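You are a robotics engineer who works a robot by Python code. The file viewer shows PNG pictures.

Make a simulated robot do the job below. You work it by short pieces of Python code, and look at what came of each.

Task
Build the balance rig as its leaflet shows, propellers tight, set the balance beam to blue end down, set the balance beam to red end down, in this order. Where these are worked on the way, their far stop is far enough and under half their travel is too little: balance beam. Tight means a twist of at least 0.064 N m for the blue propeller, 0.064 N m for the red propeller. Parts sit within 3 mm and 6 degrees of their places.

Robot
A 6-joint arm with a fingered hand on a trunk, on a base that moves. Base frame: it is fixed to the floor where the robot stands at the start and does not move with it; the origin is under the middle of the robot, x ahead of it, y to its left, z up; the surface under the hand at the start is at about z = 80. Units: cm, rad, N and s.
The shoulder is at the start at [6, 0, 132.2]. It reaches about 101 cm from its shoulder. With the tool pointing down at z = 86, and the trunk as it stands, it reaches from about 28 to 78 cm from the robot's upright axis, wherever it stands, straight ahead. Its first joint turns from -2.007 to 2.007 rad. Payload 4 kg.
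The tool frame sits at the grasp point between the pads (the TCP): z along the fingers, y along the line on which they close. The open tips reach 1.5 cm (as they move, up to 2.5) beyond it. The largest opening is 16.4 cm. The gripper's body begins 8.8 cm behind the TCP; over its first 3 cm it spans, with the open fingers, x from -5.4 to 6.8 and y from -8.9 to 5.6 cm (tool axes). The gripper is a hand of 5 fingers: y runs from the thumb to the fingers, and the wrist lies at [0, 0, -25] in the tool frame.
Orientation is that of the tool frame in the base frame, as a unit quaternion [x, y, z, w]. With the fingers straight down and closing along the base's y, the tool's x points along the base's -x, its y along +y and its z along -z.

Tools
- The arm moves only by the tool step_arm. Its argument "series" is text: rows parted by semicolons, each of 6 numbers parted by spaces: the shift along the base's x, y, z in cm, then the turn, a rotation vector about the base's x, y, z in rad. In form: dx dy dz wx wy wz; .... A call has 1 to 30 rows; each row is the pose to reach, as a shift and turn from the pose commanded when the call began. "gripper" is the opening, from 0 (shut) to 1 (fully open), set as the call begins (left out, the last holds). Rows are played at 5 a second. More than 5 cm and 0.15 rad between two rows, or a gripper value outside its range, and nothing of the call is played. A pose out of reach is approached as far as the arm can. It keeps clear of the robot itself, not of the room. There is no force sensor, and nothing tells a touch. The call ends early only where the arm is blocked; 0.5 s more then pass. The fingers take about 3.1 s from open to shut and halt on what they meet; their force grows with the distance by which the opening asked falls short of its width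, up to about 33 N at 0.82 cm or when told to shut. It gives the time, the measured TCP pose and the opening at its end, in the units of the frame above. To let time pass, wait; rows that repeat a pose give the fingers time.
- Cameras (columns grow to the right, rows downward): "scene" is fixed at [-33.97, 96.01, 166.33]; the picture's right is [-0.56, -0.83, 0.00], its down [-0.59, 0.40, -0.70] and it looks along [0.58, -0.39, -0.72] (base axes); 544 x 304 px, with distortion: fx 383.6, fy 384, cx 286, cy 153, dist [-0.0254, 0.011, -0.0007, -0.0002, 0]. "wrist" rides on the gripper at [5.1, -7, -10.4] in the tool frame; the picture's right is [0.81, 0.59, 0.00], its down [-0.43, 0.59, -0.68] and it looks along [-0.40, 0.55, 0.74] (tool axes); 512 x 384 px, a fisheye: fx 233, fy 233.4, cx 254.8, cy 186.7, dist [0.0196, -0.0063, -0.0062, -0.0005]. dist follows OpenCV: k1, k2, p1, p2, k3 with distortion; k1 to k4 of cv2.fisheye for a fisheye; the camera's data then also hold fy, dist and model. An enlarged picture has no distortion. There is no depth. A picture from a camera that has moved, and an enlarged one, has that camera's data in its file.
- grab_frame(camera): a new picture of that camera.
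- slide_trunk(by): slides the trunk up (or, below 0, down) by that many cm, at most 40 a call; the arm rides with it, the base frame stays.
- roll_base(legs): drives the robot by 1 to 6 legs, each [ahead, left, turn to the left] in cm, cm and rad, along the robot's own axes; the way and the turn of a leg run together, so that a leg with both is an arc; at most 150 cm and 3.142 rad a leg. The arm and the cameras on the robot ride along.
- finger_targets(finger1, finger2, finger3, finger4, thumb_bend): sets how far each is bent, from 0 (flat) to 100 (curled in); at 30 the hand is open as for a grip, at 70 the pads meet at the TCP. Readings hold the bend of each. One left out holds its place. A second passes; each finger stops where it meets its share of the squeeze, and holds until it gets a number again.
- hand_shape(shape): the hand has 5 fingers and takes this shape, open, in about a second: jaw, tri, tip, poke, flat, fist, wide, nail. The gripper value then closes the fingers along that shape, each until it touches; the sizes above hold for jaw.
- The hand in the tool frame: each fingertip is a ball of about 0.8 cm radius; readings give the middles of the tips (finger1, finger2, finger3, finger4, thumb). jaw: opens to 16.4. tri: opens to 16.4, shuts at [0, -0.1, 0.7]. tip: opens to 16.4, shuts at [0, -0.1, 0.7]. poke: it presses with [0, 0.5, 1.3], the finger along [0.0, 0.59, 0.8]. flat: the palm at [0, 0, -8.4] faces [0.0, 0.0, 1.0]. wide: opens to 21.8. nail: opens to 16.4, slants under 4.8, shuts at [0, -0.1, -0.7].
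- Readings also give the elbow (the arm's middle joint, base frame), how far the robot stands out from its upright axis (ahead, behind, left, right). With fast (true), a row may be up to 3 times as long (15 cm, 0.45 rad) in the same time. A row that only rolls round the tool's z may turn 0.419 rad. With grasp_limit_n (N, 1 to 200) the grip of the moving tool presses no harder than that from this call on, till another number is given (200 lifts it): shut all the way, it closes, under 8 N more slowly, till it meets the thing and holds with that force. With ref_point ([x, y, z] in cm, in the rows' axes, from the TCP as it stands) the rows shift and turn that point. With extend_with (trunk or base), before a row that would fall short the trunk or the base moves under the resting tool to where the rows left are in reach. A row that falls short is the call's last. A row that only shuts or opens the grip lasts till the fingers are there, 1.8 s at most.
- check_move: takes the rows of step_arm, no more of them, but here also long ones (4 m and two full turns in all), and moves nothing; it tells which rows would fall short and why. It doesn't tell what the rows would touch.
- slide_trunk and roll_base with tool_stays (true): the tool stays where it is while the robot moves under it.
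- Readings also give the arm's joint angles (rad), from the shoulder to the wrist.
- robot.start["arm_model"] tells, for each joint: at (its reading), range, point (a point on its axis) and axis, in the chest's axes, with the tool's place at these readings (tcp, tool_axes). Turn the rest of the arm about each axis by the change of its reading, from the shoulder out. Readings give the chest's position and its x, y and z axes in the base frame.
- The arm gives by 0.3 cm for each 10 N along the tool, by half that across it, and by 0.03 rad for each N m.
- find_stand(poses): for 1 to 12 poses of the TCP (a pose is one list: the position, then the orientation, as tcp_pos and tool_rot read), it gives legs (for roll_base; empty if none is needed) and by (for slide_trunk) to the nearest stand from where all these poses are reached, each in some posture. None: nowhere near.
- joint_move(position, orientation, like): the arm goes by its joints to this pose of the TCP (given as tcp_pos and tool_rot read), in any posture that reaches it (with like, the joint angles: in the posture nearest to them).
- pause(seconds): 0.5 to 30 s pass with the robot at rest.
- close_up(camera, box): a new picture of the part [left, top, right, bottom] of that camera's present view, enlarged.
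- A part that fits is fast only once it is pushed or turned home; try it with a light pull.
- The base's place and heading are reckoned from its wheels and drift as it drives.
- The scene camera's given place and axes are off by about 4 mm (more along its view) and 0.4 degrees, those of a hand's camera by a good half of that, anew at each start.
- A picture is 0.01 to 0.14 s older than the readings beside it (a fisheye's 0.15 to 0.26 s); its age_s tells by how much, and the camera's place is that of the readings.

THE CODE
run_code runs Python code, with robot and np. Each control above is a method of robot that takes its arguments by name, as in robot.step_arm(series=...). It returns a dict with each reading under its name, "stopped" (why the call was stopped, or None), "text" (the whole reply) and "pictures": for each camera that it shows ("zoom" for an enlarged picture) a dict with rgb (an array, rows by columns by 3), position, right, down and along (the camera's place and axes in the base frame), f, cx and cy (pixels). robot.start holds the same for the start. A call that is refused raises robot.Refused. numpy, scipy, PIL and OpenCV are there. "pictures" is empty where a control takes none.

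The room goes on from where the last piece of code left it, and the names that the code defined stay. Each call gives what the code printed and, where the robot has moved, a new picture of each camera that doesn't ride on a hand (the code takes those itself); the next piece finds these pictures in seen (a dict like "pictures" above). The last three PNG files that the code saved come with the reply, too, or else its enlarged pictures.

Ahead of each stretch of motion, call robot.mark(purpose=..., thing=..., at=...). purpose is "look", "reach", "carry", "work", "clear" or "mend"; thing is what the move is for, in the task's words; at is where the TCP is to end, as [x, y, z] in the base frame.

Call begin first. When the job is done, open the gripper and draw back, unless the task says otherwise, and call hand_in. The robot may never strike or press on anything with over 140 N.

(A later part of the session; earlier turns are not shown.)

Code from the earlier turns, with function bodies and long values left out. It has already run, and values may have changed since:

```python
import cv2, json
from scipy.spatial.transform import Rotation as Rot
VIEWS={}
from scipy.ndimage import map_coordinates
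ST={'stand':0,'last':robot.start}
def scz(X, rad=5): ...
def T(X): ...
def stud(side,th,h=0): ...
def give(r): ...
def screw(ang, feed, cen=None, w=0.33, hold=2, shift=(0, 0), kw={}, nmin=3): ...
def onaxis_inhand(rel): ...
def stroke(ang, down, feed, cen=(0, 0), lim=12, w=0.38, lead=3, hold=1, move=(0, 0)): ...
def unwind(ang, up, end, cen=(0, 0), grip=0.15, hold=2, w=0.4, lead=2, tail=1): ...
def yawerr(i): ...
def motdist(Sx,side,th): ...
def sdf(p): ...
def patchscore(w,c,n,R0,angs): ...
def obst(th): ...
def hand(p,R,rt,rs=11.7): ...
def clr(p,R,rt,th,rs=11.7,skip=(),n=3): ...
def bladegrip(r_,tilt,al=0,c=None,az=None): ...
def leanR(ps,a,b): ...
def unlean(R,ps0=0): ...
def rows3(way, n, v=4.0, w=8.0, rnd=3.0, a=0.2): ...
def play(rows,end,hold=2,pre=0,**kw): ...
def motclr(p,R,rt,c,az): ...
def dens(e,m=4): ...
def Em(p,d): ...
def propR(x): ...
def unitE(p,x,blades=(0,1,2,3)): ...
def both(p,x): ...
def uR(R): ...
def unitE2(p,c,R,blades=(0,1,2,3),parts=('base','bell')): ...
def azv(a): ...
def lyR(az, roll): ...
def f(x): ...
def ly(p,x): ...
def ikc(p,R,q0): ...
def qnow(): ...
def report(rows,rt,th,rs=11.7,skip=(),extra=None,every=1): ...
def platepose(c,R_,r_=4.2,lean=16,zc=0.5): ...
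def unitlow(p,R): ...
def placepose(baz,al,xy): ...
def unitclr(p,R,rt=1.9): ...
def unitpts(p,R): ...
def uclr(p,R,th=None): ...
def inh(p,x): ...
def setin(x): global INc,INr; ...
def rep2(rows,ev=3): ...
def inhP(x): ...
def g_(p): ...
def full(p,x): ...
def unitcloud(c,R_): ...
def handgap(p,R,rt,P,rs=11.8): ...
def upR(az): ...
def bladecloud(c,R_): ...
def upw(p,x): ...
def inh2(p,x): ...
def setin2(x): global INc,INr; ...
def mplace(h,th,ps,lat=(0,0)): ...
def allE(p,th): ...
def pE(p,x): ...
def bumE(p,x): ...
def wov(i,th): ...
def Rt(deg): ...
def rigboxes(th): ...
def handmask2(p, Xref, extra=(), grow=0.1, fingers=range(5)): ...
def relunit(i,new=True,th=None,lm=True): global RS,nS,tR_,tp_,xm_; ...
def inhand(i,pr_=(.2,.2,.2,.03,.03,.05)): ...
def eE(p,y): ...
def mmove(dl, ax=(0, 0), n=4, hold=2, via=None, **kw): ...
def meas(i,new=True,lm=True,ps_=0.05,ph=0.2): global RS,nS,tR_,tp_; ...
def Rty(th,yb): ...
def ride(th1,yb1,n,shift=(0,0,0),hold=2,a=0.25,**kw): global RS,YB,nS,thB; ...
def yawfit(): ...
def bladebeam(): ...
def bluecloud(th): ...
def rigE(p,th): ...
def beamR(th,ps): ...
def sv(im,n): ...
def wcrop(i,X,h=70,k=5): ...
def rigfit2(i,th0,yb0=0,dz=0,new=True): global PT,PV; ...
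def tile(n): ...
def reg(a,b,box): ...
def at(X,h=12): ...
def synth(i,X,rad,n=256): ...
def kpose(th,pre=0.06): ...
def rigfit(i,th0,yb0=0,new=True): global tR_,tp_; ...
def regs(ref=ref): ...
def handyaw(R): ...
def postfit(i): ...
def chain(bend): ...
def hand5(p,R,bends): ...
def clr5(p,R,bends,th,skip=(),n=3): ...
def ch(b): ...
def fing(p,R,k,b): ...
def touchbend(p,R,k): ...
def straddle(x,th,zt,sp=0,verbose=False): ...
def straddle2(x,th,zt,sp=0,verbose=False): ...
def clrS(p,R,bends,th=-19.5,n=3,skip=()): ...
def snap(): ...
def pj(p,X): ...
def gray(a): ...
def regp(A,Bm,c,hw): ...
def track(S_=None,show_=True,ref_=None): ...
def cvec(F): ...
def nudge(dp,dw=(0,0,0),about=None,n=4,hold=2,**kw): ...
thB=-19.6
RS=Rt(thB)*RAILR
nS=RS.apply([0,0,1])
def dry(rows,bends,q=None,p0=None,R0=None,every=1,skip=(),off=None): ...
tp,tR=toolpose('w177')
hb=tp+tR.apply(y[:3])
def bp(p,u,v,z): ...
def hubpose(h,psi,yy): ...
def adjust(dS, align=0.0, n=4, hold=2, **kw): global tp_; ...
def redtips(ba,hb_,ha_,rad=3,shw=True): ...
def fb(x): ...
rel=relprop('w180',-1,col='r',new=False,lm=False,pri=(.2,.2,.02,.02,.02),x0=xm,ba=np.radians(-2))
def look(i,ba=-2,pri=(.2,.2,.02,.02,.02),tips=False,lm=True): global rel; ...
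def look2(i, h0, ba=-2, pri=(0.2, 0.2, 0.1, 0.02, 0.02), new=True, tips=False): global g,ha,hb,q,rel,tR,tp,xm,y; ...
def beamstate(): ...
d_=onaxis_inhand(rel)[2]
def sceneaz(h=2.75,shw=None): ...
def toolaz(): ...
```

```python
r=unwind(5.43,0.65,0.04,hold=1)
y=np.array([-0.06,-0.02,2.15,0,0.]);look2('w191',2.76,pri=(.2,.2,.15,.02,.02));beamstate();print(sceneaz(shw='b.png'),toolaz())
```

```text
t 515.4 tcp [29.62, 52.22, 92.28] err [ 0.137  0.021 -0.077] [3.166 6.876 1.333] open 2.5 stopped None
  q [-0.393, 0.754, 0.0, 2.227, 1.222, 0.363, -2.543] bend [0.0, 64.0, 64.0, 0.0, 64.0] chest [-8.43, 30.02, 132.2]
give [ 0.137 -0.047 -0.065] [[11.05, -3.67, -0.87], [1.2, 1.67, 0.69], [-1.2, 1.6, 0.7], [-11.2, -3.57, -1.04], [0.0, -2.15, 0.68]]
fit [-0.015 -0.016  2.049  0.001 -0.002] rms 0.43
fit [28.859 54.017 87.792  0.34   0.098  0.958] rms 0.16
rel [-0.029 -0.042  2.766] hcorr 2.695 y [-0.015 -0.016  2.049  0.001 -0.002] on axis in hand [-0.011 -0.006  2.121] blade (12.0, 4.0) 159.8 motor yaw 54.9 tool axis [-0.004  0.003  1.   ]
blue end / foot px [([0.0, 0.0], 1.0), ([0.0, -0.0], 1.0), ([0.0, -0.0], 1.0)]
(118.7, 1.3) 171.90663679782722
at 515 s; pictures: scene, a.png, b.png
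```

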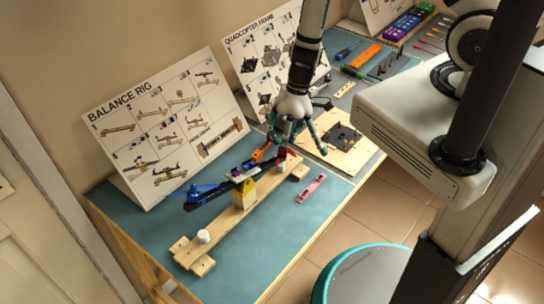

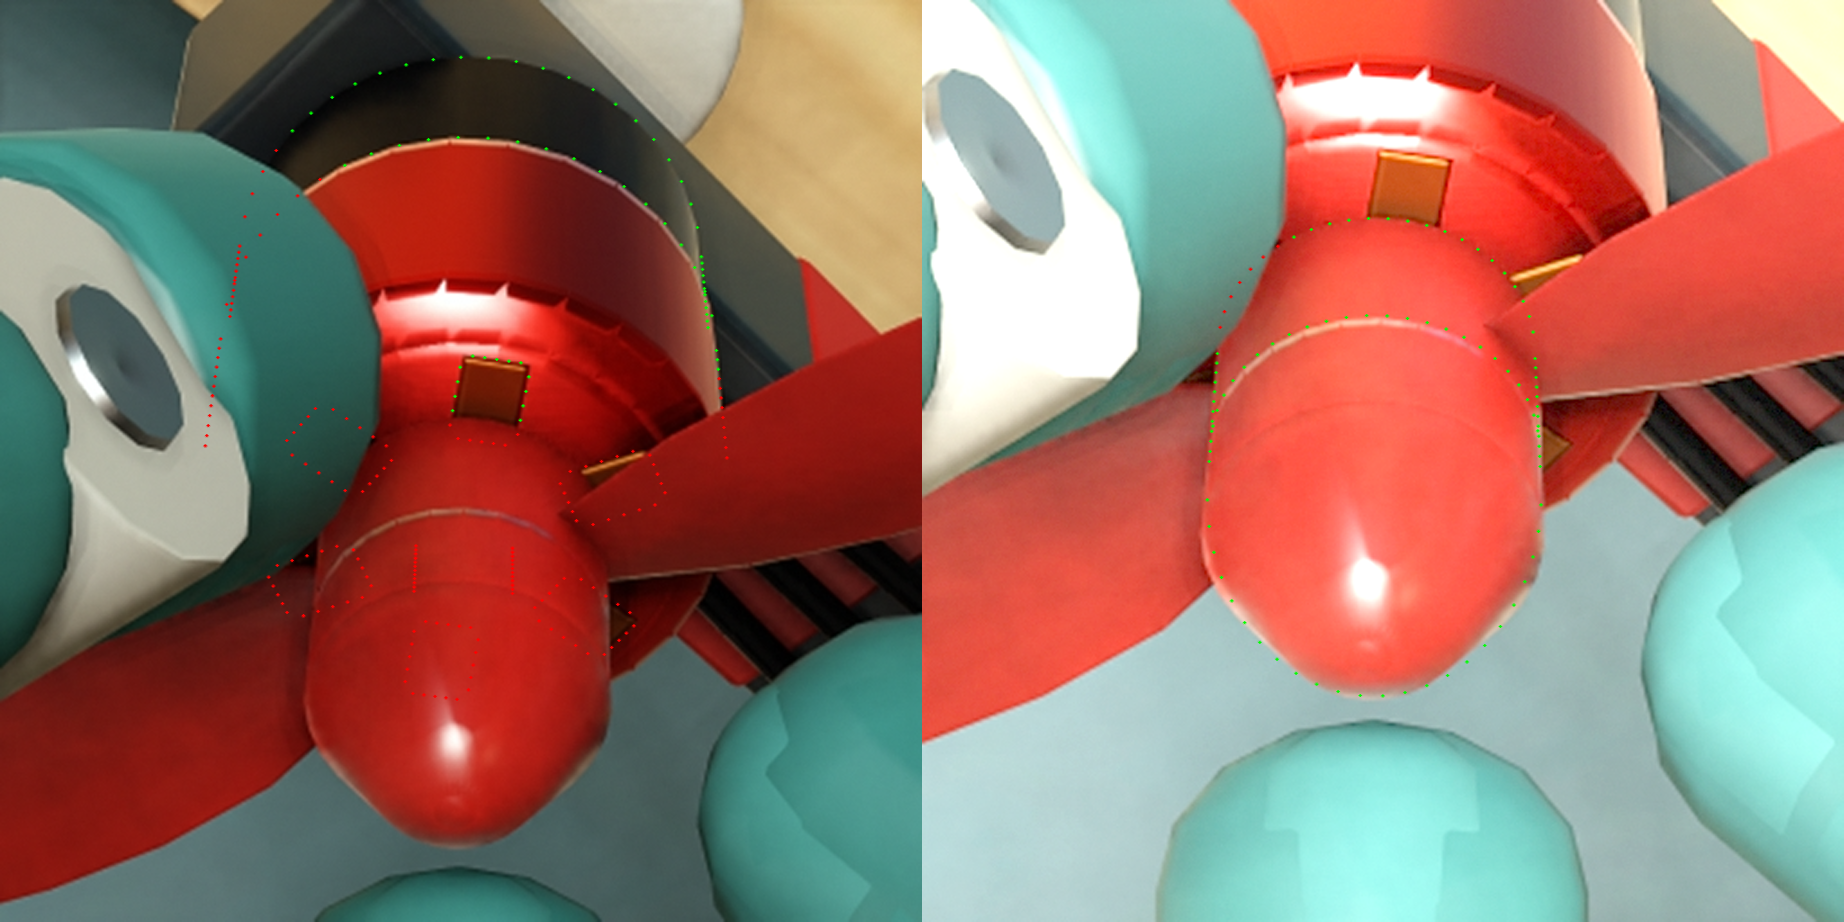

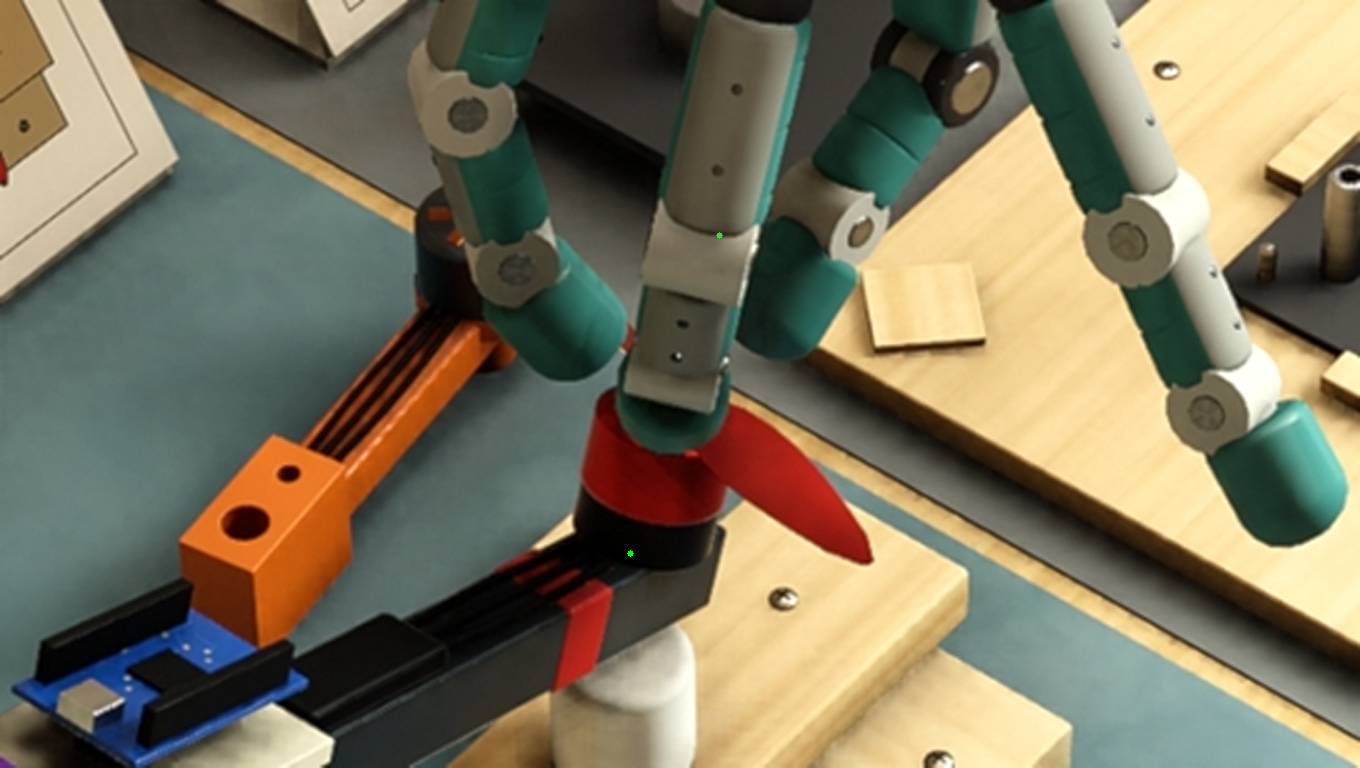

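```python
a0_=toolaz()
r=stroke(5.48,0.0,0.07,lim=12,move=(0.03,0))
print('after',sceneaz(shw='b.png'),toolaz(),'hand turned',(toolaz()-a0_)%360-360)
y=np.array([-0.06,-0.02,2.25,0,0.]);look2('w192',2.72,pri=(.2,.2,.15,.02,.02));beamstate()
```

```text
t 520.6 tcp [29.44, 52.18, 92.58] err [-0.007 -0.036  0.288] [ 4.995  9.339 -0.413] open 1.01 stopped None
  q [-0.391, 0.747, 0.0, 2.227, 1.203, 0.367, 2.957] bend [12.0, 69.0, 69.0, 14.0, 67.0] chest [-8.44, 29.98, 132.2]
give [-0.017  0.066  0.282] [[10.52, -3.39, -0.41], [0.65, 0.87, 0.51], [-0.76, 0.97, 0.61], [-10.28, -3.28, -0.16], [0.03, -1.11, 0.47]]
after (10.2, 5.0) 217.79705252020904 hand turned -314.1095842776182
fit [-0.    -0.11   2.354  0.008  0.005] rms 0.31
fit [28.973 54.043 87.665  0.341  0.103  0.937] rms 0.22
rel [ 0.001 -0.114  2.796] hcorr 2.627 y [-0.    -0.11   2.354  0.008  0.005] on axis in hand [-0.033 -0.037  2.523] blade (30.4, 4.0) 7.4 motor yaw 53.7 tool axis [-0.     0.002  1.   ]
blue end / foot px [([0.6, -1.3], 1.0), ([0.4, -1.1], 1.0), ([0.1, -0.0], 1.0)]
at 521 s; pictures: scene, b.png, a.png
```

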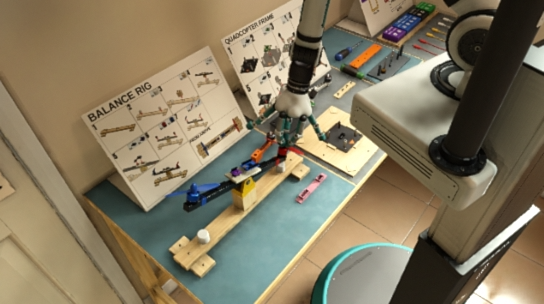

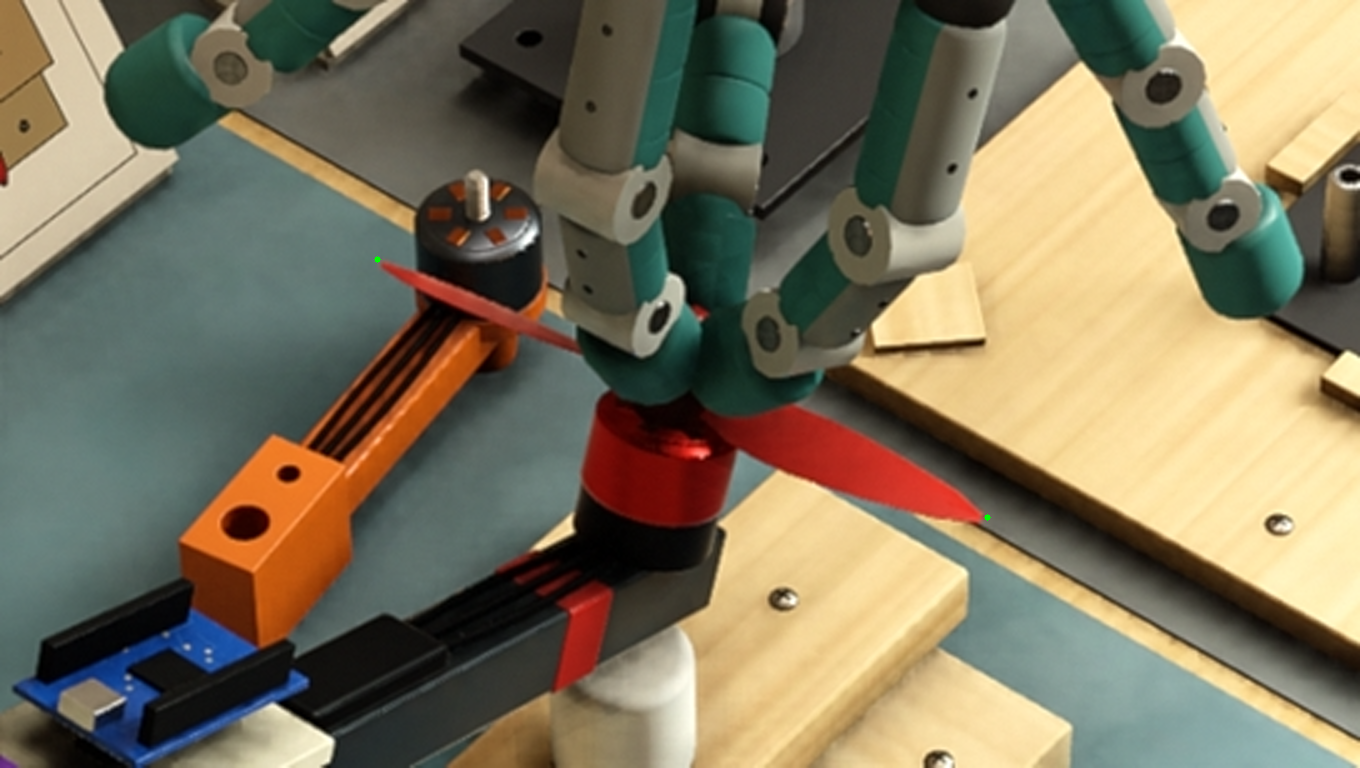

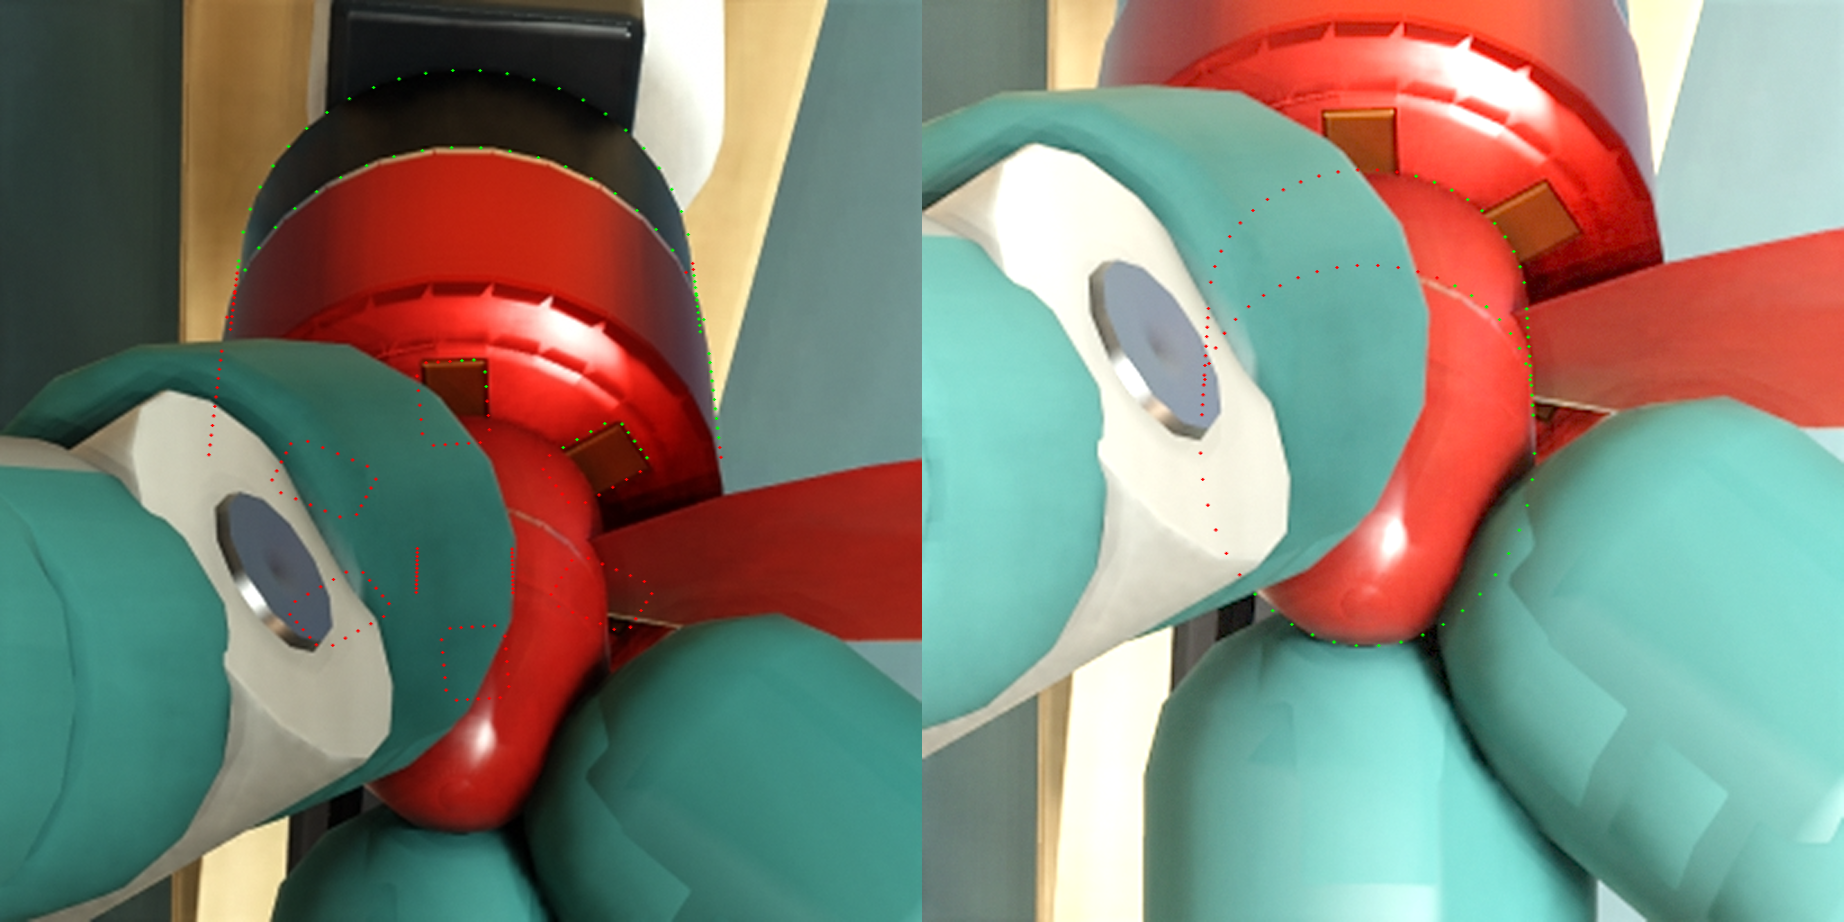

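```python
r=unwind(2.83,0.65,-0.32,hold=2,tail=3)
y=np.array([-0.06,-0.02,1.7,0,0.]);look2('w193',2.70,pri=(.2,.2,.15,.02,.02));beamstate();print(sceneaz(shw='b.png'),toolaz())
```

```text
t 524.7 tcp [29.55, 52.25, 91.99] err [ 0.134 -0.067  0.   ] [ -6.452 -10.485  -0.53 ] open 2.5 stopped None
  q [-0.403, 0.754, 0.0, 2.234, 1.26, 0.342, 0.077] bend [8.0, 64.0, 64.0, 0.0, 64.0] chest [-8.42, 30.03, 132.2]
give [ 0.107 -0.098  0.035] [[10.8, -3.48, -0.61], [1.25, 1.62, 0.61], [-1.2, 1.59, 0.65], [-11.12, -3.55, -0.89], [-0.03, -2.03, 0.59]]
fit [ 0.126 -0.177  1.709  0.008  0.002] rms 0.4
fit [28.927 54.052 87.978  0.335  0.109  0.965] rms 0.21
rel [ 0.014 -0.011  2.827] hcorr 2.837 y [ 0.126 -0.177  1.709  0.008  0.002] on axis in hand [ 0.11  -0.163  1.7  ] blade (8.4, 4.0) 11.7 motor yaw 55.3 tool axis [-0.011  0.014  1.   ]
blue end / foot px [([0.0, 0.0], 1.0), ([0.0, -0.0], 1.0), ([-0.0, -0.0], 1.0)]
(10.5, 4.3) 20.23685026832665
at 525 s; pictures: scene, a.png, b.png
```

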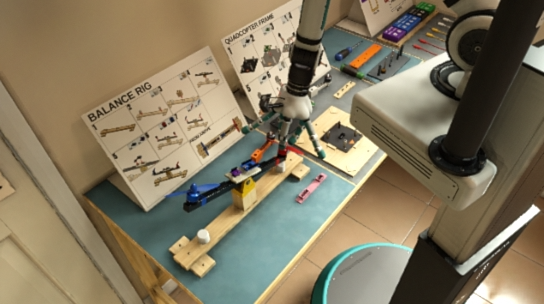

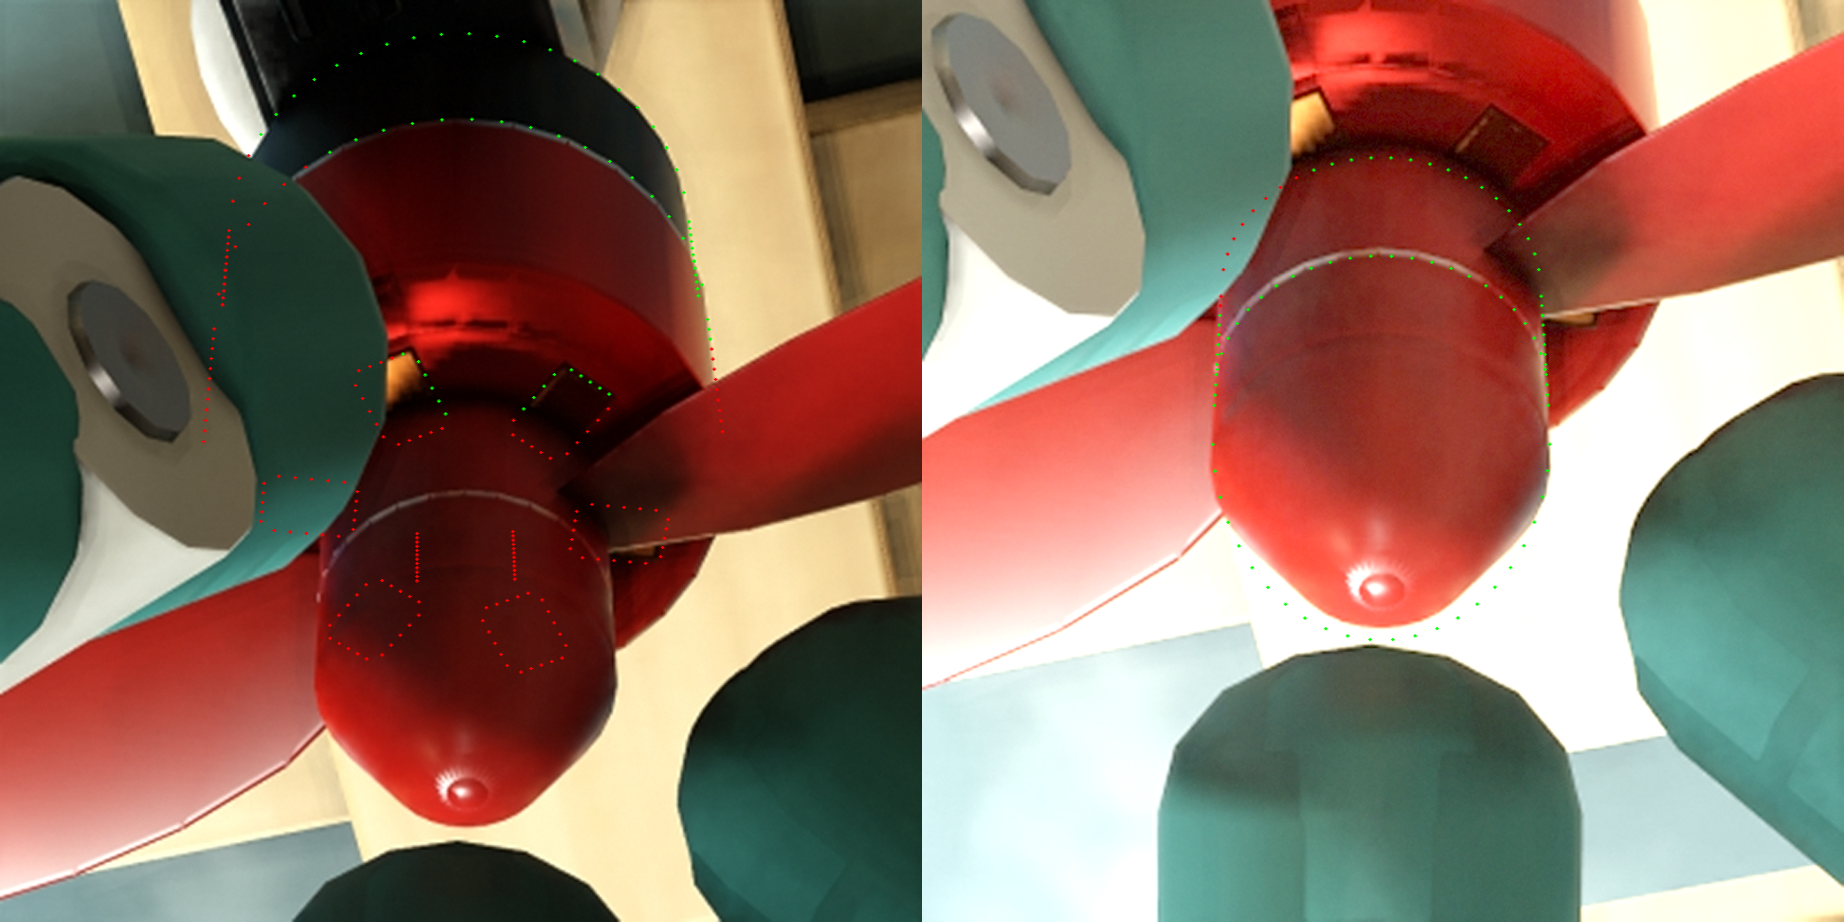

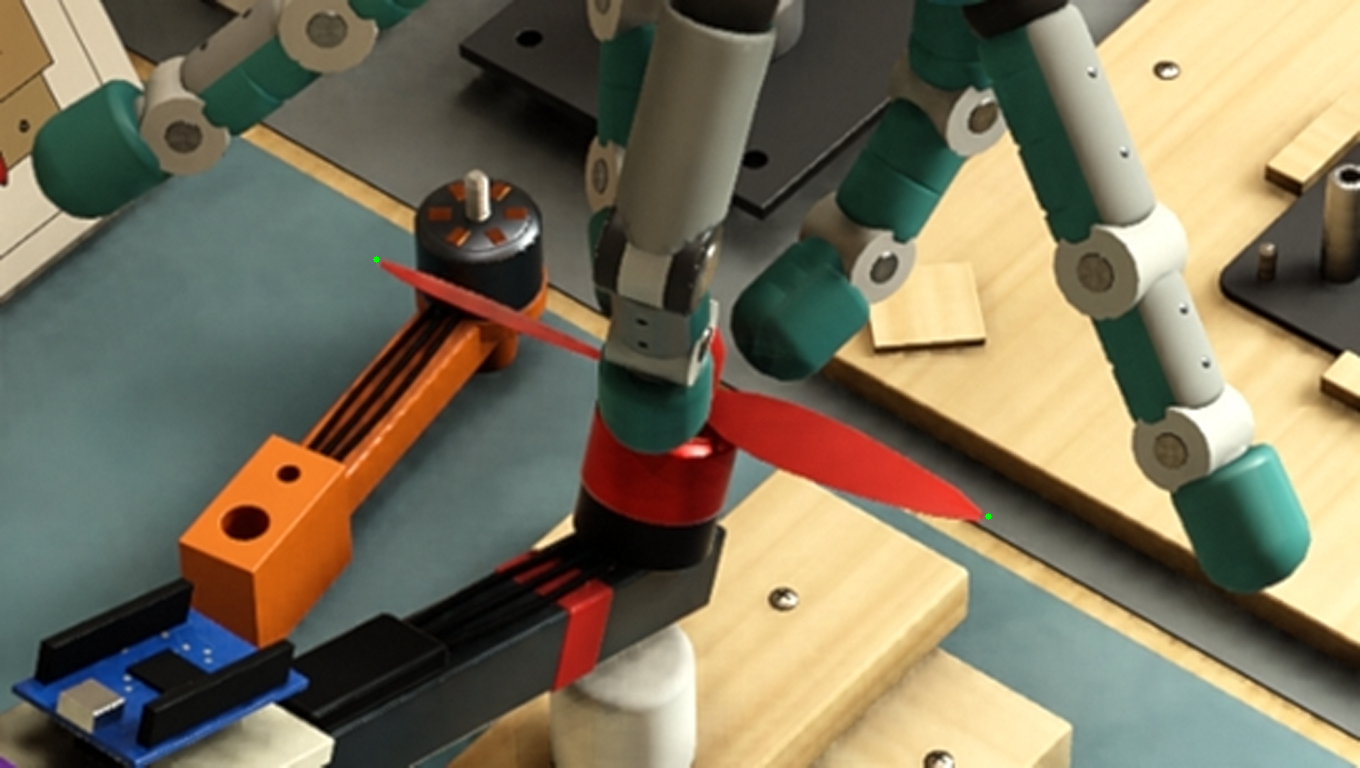

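```python
tp_=tp
r=nudge(tR.apply([0.16,-0.17,0.02]),np.cross(tR.apply([0,0,-1]),nS)*0.7,about=hb,n=2,hold=2)
y=np.array([0,-0.03,1.7,0,0.]);look2('w194',2.70,pri=(.2,.2,.15,.02,.02));print(give(r))
```

```text
t 525.7 tcp [29.5, 52.56, 92.2] err [0.043 0.026 0.166] [ -9.631 -12.28   -5.852] open 2.5 stopped None
  q [-0.403, 0.756, 0.0, 2.229, 1.244, 0.353, 0.096] bend [8.0, 64.0, 64.0, 0.0, 64.0] chest [-8.42, 30.03, 132.2]
  tips [[10.8, -3.48, -0.61], [1.25, 1.62, 0.61], [-1.2, 1.59, 0.65], [-11.12, -3.55, -0.89], [-0.03, -2.03, 0.59]]
fit [ 0.054  0.037  1.825  0.015 -0.006] rms 0.47
fit [28.895 54.103 87.764  0.335  0.111  0.961] rms 0.21
rel [ 0.01  -0.018  2.778] hcorr 2.799 y [ 0.054  0.037  1.825  0.015 -0.006] on axis in hand [0.046 0.048 1.804] blade (9.0, 4.0) 11.0 motor yaw 55.1 tool axis [-0.005  0.008  1.   ]
[0.049 0.067 0.152]
at 526 s; pictures: scene, a.png
```

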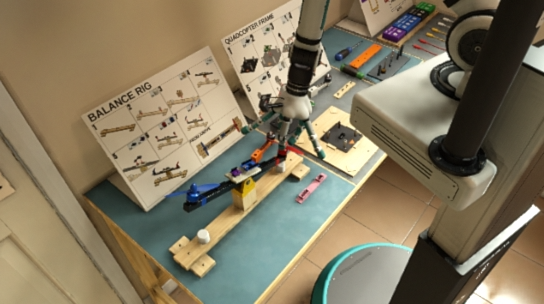

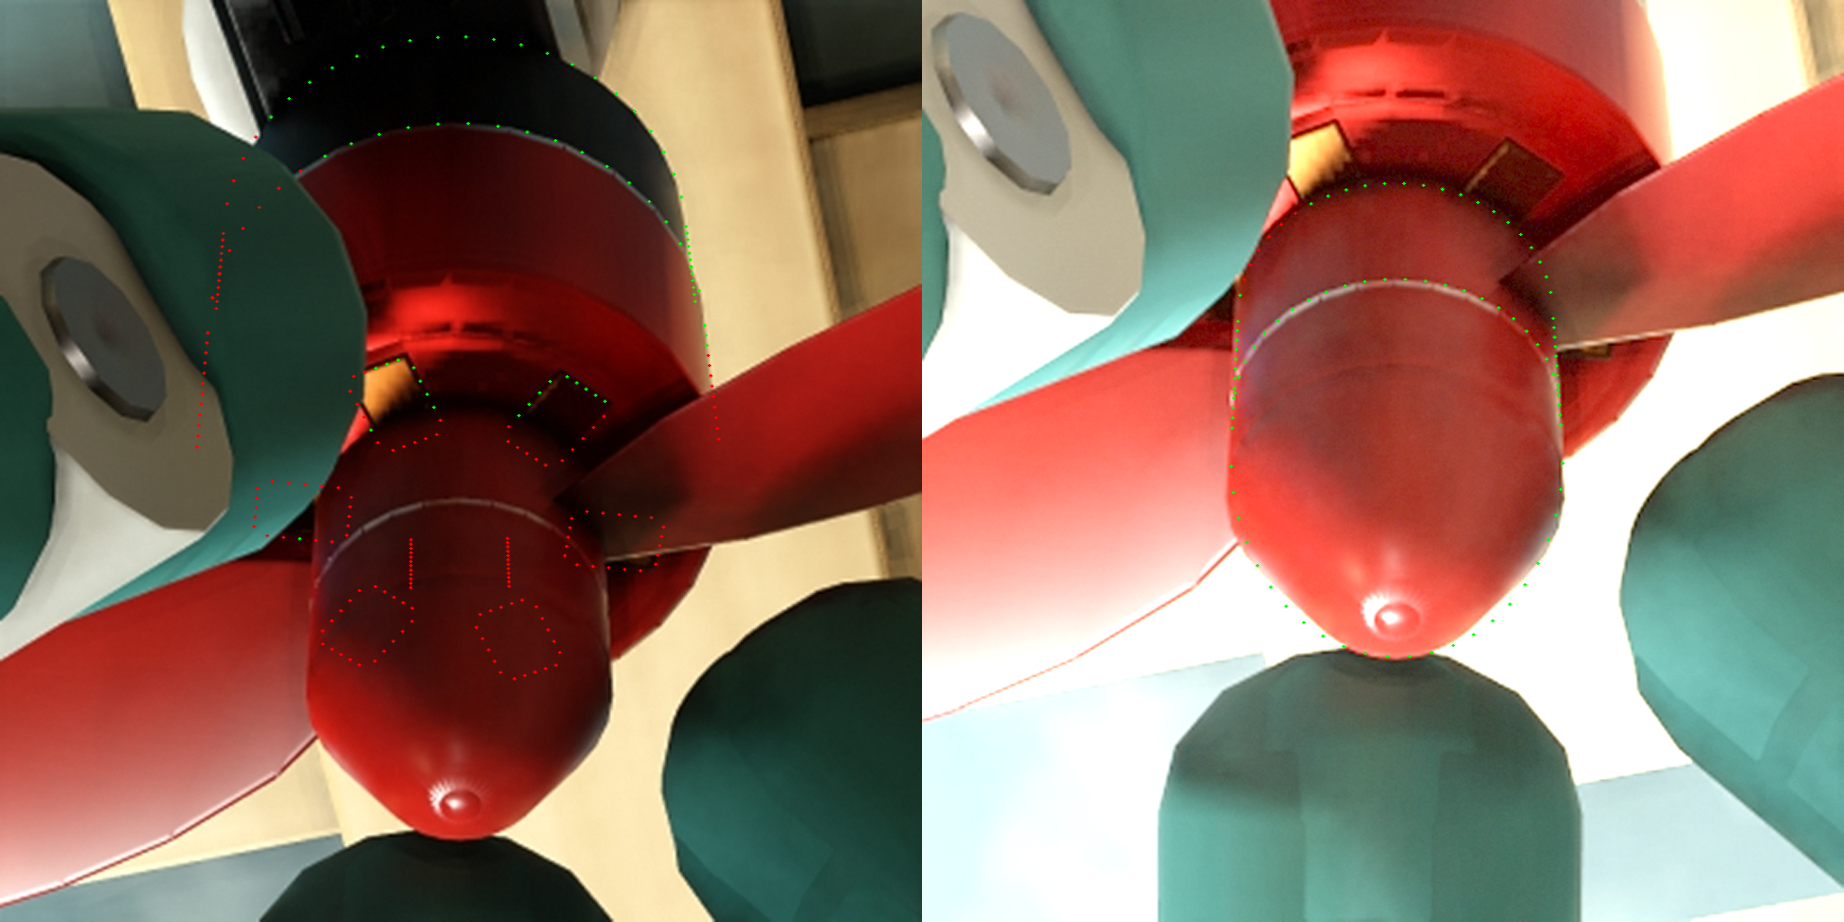

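```python
SAZ=[(toolaz(),sceneaz()[0])]
r=stroke(0.35,0.12,0.0,lim=25,w=0.12,lead=5,hold=2,move=(0.06,0.03))
SAZ.append((toolaz(),sceneaz(shw='b.png')[0]));print(SAZ)
y=np.array([0,-0.03,1.7,0,0.]);look2('w195',2.72,pri=(.2,.2,.1,.02,.02));beamstate()
```

```text
t 528.4 tcp [29.48, 52.6, 91.88] err [-0.03   0.014 -0.039] [-8.568 -1.915 -3.472] open 1.14 stopped None
  q [-0.403, 0.764, 0.0, 2.218, 1.225, 0.356, 0.464] bend [18.0, 68.0, 68.0, 25.0, 67.0] chest [-8.44, 30.03, 132.2]
give [-0.024  0.008 -0.044] [[9.73, -3.2, 0.12], [0.87, 0.78, 0.67], [-0.61, 1.18, 0.65], [-9.19, -3.03, 0.37], [0.05, -1.12, 0.45]]
[(19.96103635548901, 10.5), (359.85042914431443, 10.0)]
fit [-0.046  0.028  1.681 -0.006 -0.002] rms 0.39
fit [28.902 54.071 87.619  0.337  0.103  0.962] rms 0.13
rel [-0.01   0.004  2.788] hcorr 2.792 y [-0.046  0.028  1.681 -0.006 -0.002] on axis in hand [-0.05   0.062  1.678] blade (-10.1, 4.0) 10.1 motor yaw 55.1 tool axis [0.001 0.005 1.   ]
blue end / foot px [([-0.1, 0.9], 1.0), ([0.0, 0.8], 1.0), ([0.1, -0.0], 1.0)]
at 528 s; pictures: scene, b.png, a.png
```

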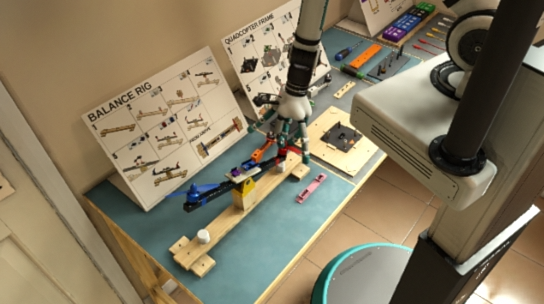

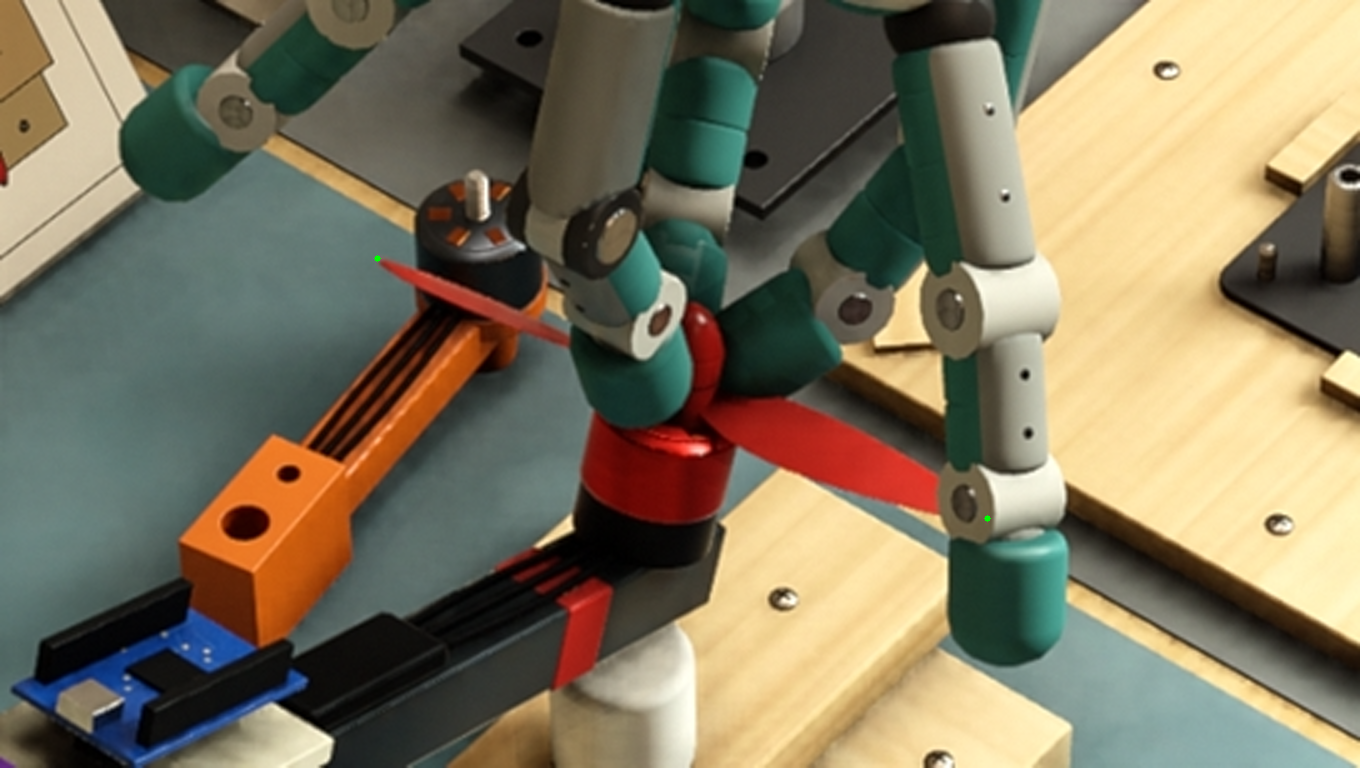

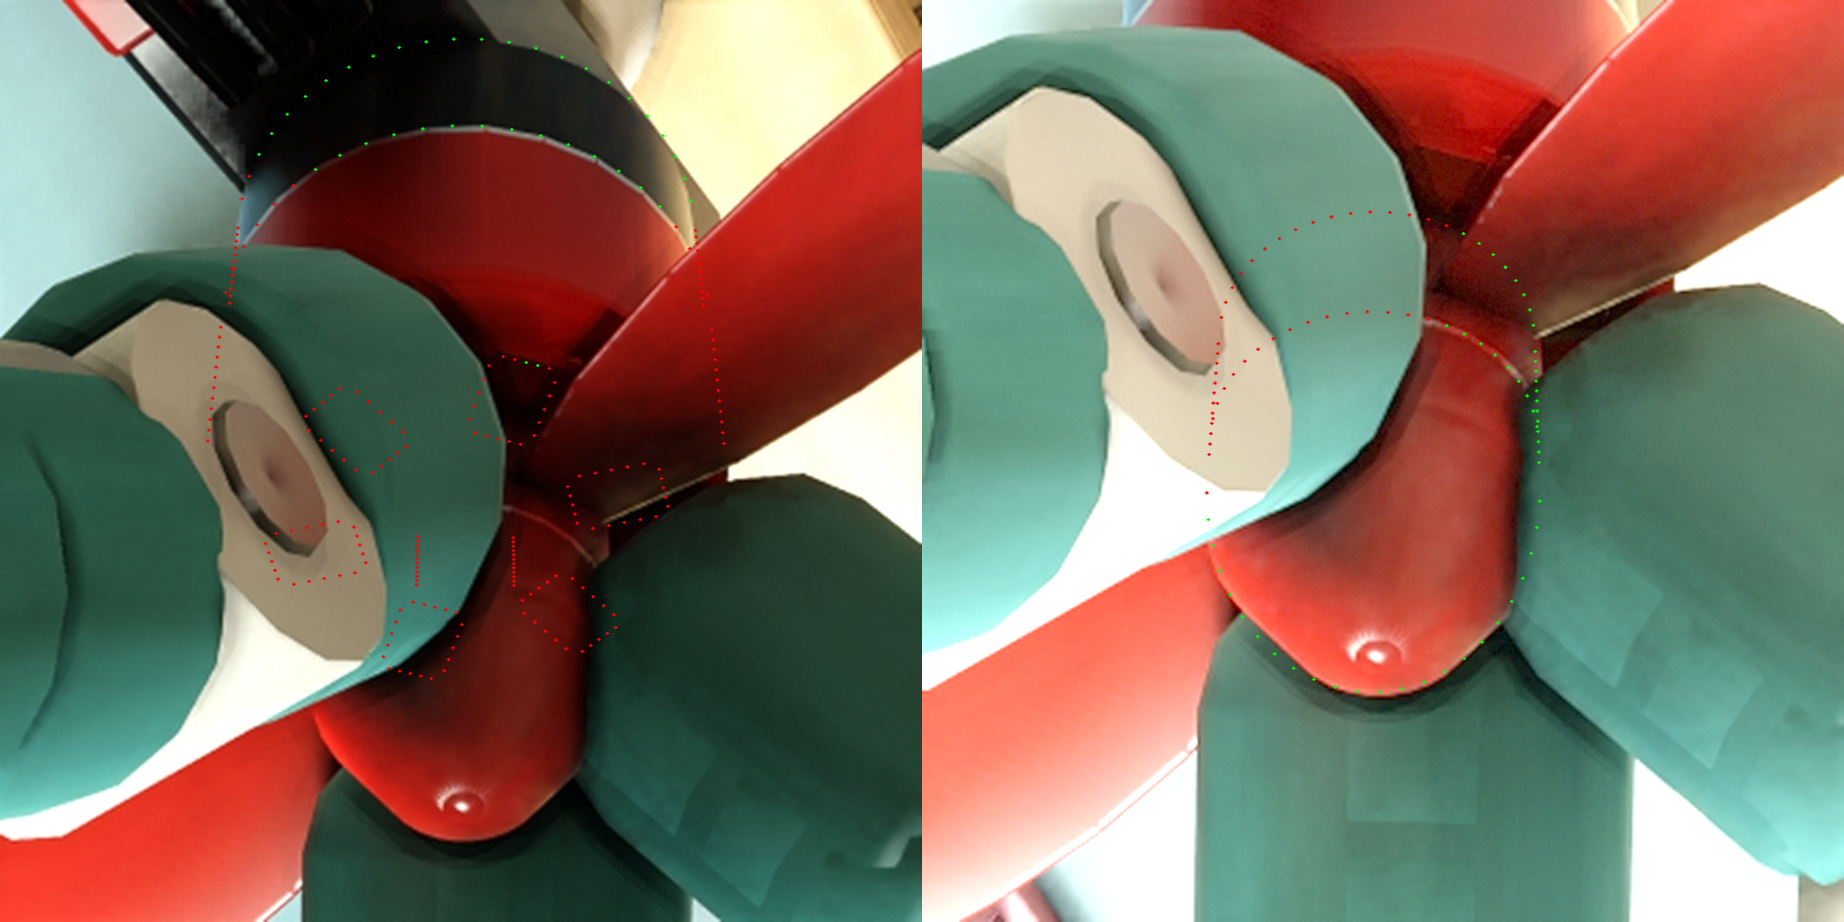

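```python
r=screw(0.28,0.03,cen=(0,0),w=0.1,hold=2)
look2('w196',2.75,pri=(.2,.2,.1,.02,.02));beamstate()
SAZ.append((toolaz(),sceneaz(shw='b.png')[0]));print(SAZ)
```

```text
t 530.1 tcp [29.5, 52.65, 91.88] err [-0.007  0.054 -0.011] [-11.623  -2.315   1.494] open 1.19 stopped None
  q [-0.407, 0.764, 0.0, 2.215, 1.206, 0.358, 0.763] bend [18.0, 68.0, 68.0, 27.0, 67.0] chest [-8.42, 29.99, 132.2]
give [ 0.01   0.047 -0.028] [[9.73, -3.2, 0.12], [0.89, 0.86, 0.6], [-0.61, 1.18, 0.65], [-8.93, -2.9, 0.46], [0.05, -1.12, 0.45]]
fit [-0.089  0.061  1.681  0.001  0.012] rms 0.41
fit [28.965 54.142 87.723  0.341  0.104  0.962] rms 0.11
rel [-0.025 -0.003  2.748] hcorr 2.777 y [-0.089  0.061  1.681  0.001  0.012] on axis in hand [-0.07   0.094  1.653] blade (-14.1, 4.0) 178.2 motor yaw 55.1 tool axis [0.003 0.008 1.   ]
blue end / foot px [([-0.6, 1.1], 1.0), ([-0.6, 1.0], 1.0), ([-0.0, -0.1], 1.0)]
[(19.96103635548901, 10.5), (359.85042914431443, 10.0), (344.0645531071194, 179.6)]
at 530 s; pictures: scene, a.png, b.png
```

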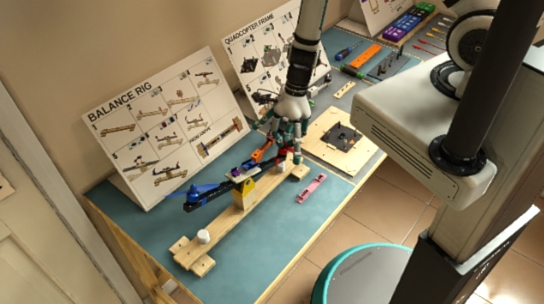

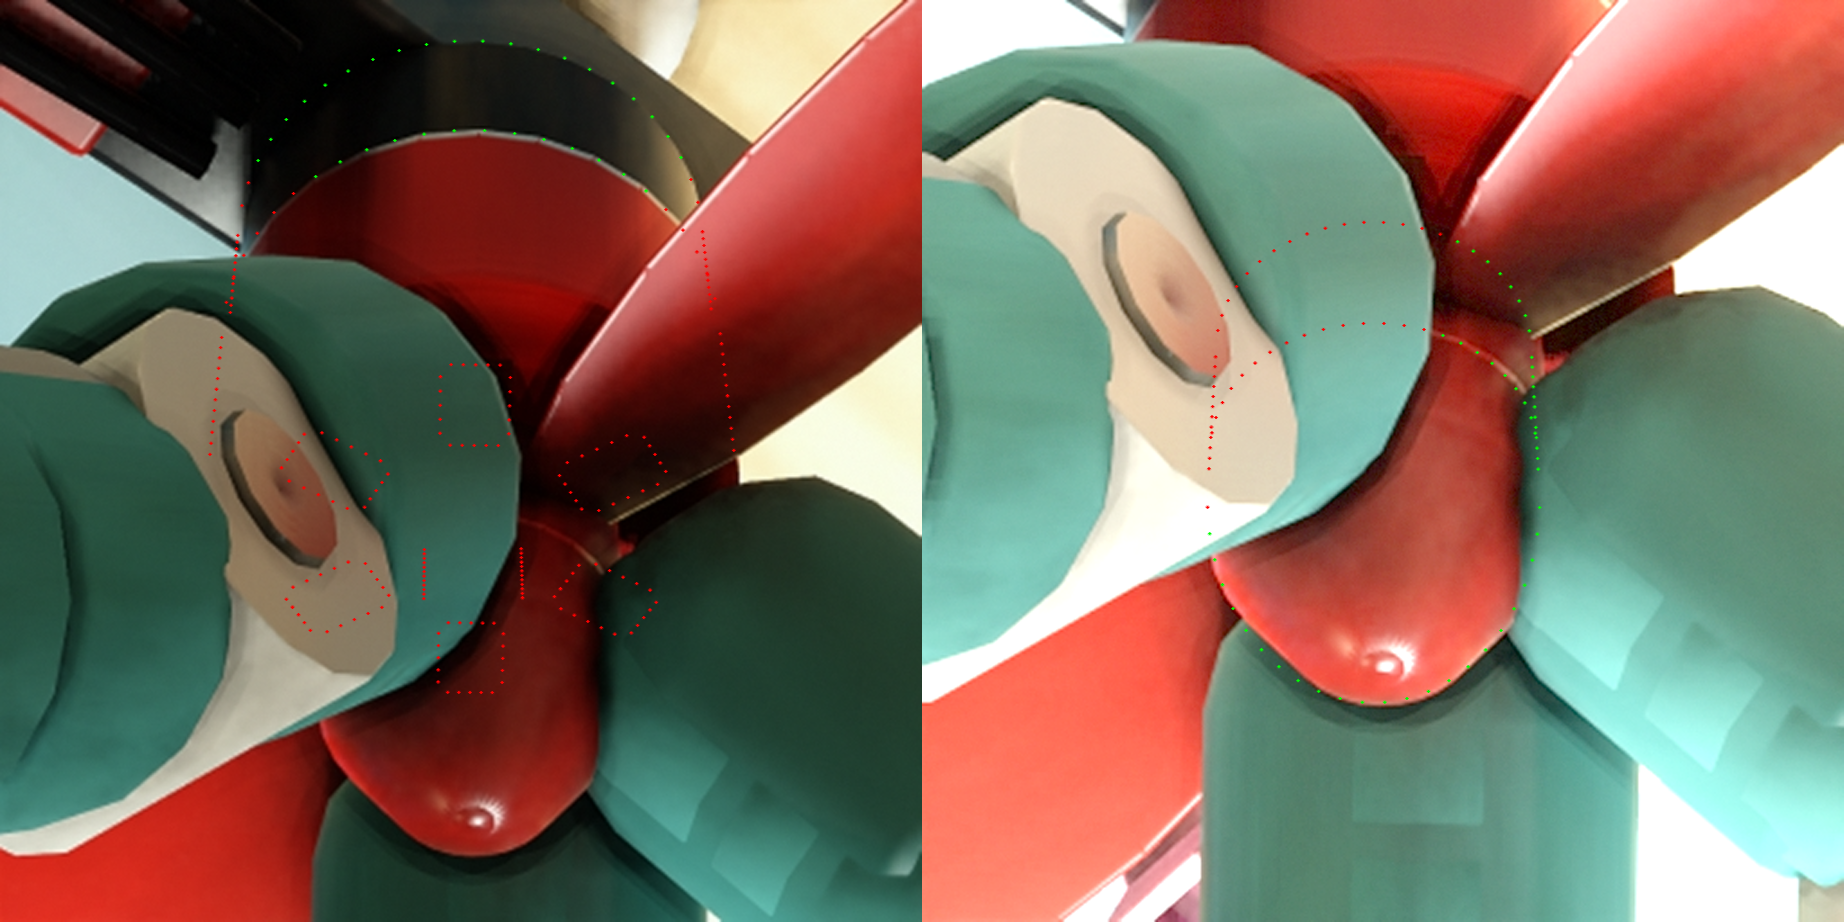

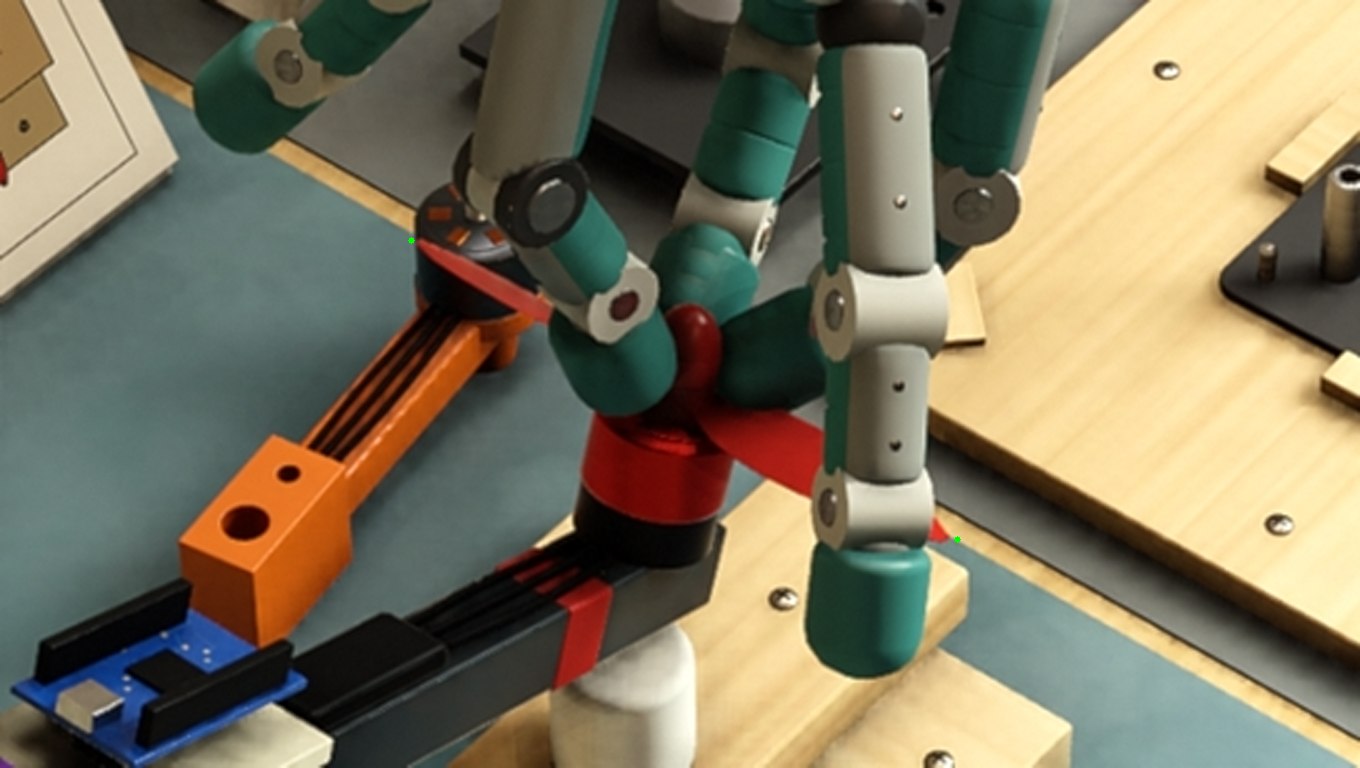

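```python
r=screw(0.28,0.0,cen=(-0.04,0.06),w=0.1,hold=2)
look2('w197',2.75,pri=(.2,.2,.1,.02,.02));beamstate()
SAZ.append((toolaz(),sceneaz(shw='b.png')[0]));print(SAZ)
```

```text
t 531.8 tcp [29.87, 52.58, 91.94] err [ 0.348 -0.004  0.055] [-8.363 -2.406  4.906] open 1.2 stopped None
  q [-0.401, 0.766, 0.0, 2.21, 1.197, 0.358, 1.044] bend [18.0, 70.0, 67.0, 27.0, 67.0] chest [-8.36, 29.96, 132.21]
give [ 0.33  -0.085  0.089] [[9.73, -3.2, 0.12], [0.77, 0.74, 0.47], [-0.61, 1.18, 0.65], [-8.93, -2.9, 0.46], [-0.02, -1.0, 0.44]]
fit [-0.151 -0.012  1.675 -0.003  0.008] rms 0.3
fit [29.079 53.949 87.704  0.342  0.102  0.962] rms 0.12
rel [0.017 0.082 2.705] hcorr 2.643 y [-0.151 -0.012  1.675 -0.003  0.008] on axis in hand [-0.12   0.109  1.738] blade (-28.3, 3.4) 176.6 motor yaw 55.1 tool axis [0.004 0.007 1.   ]
blue end / foot px [([-0.8, 0.8], 1.0), ([-0.9, 0.6], 1.0), ([-0.1, -0.2], 1.0)]
[(19.96103635548901, 10.5), (359.85042914431443, 10.0), (344.0645531071194, 179.6), (328.2272654780054, 178.4)]
at 532 s; pictures: scene, a.png, b.png
```

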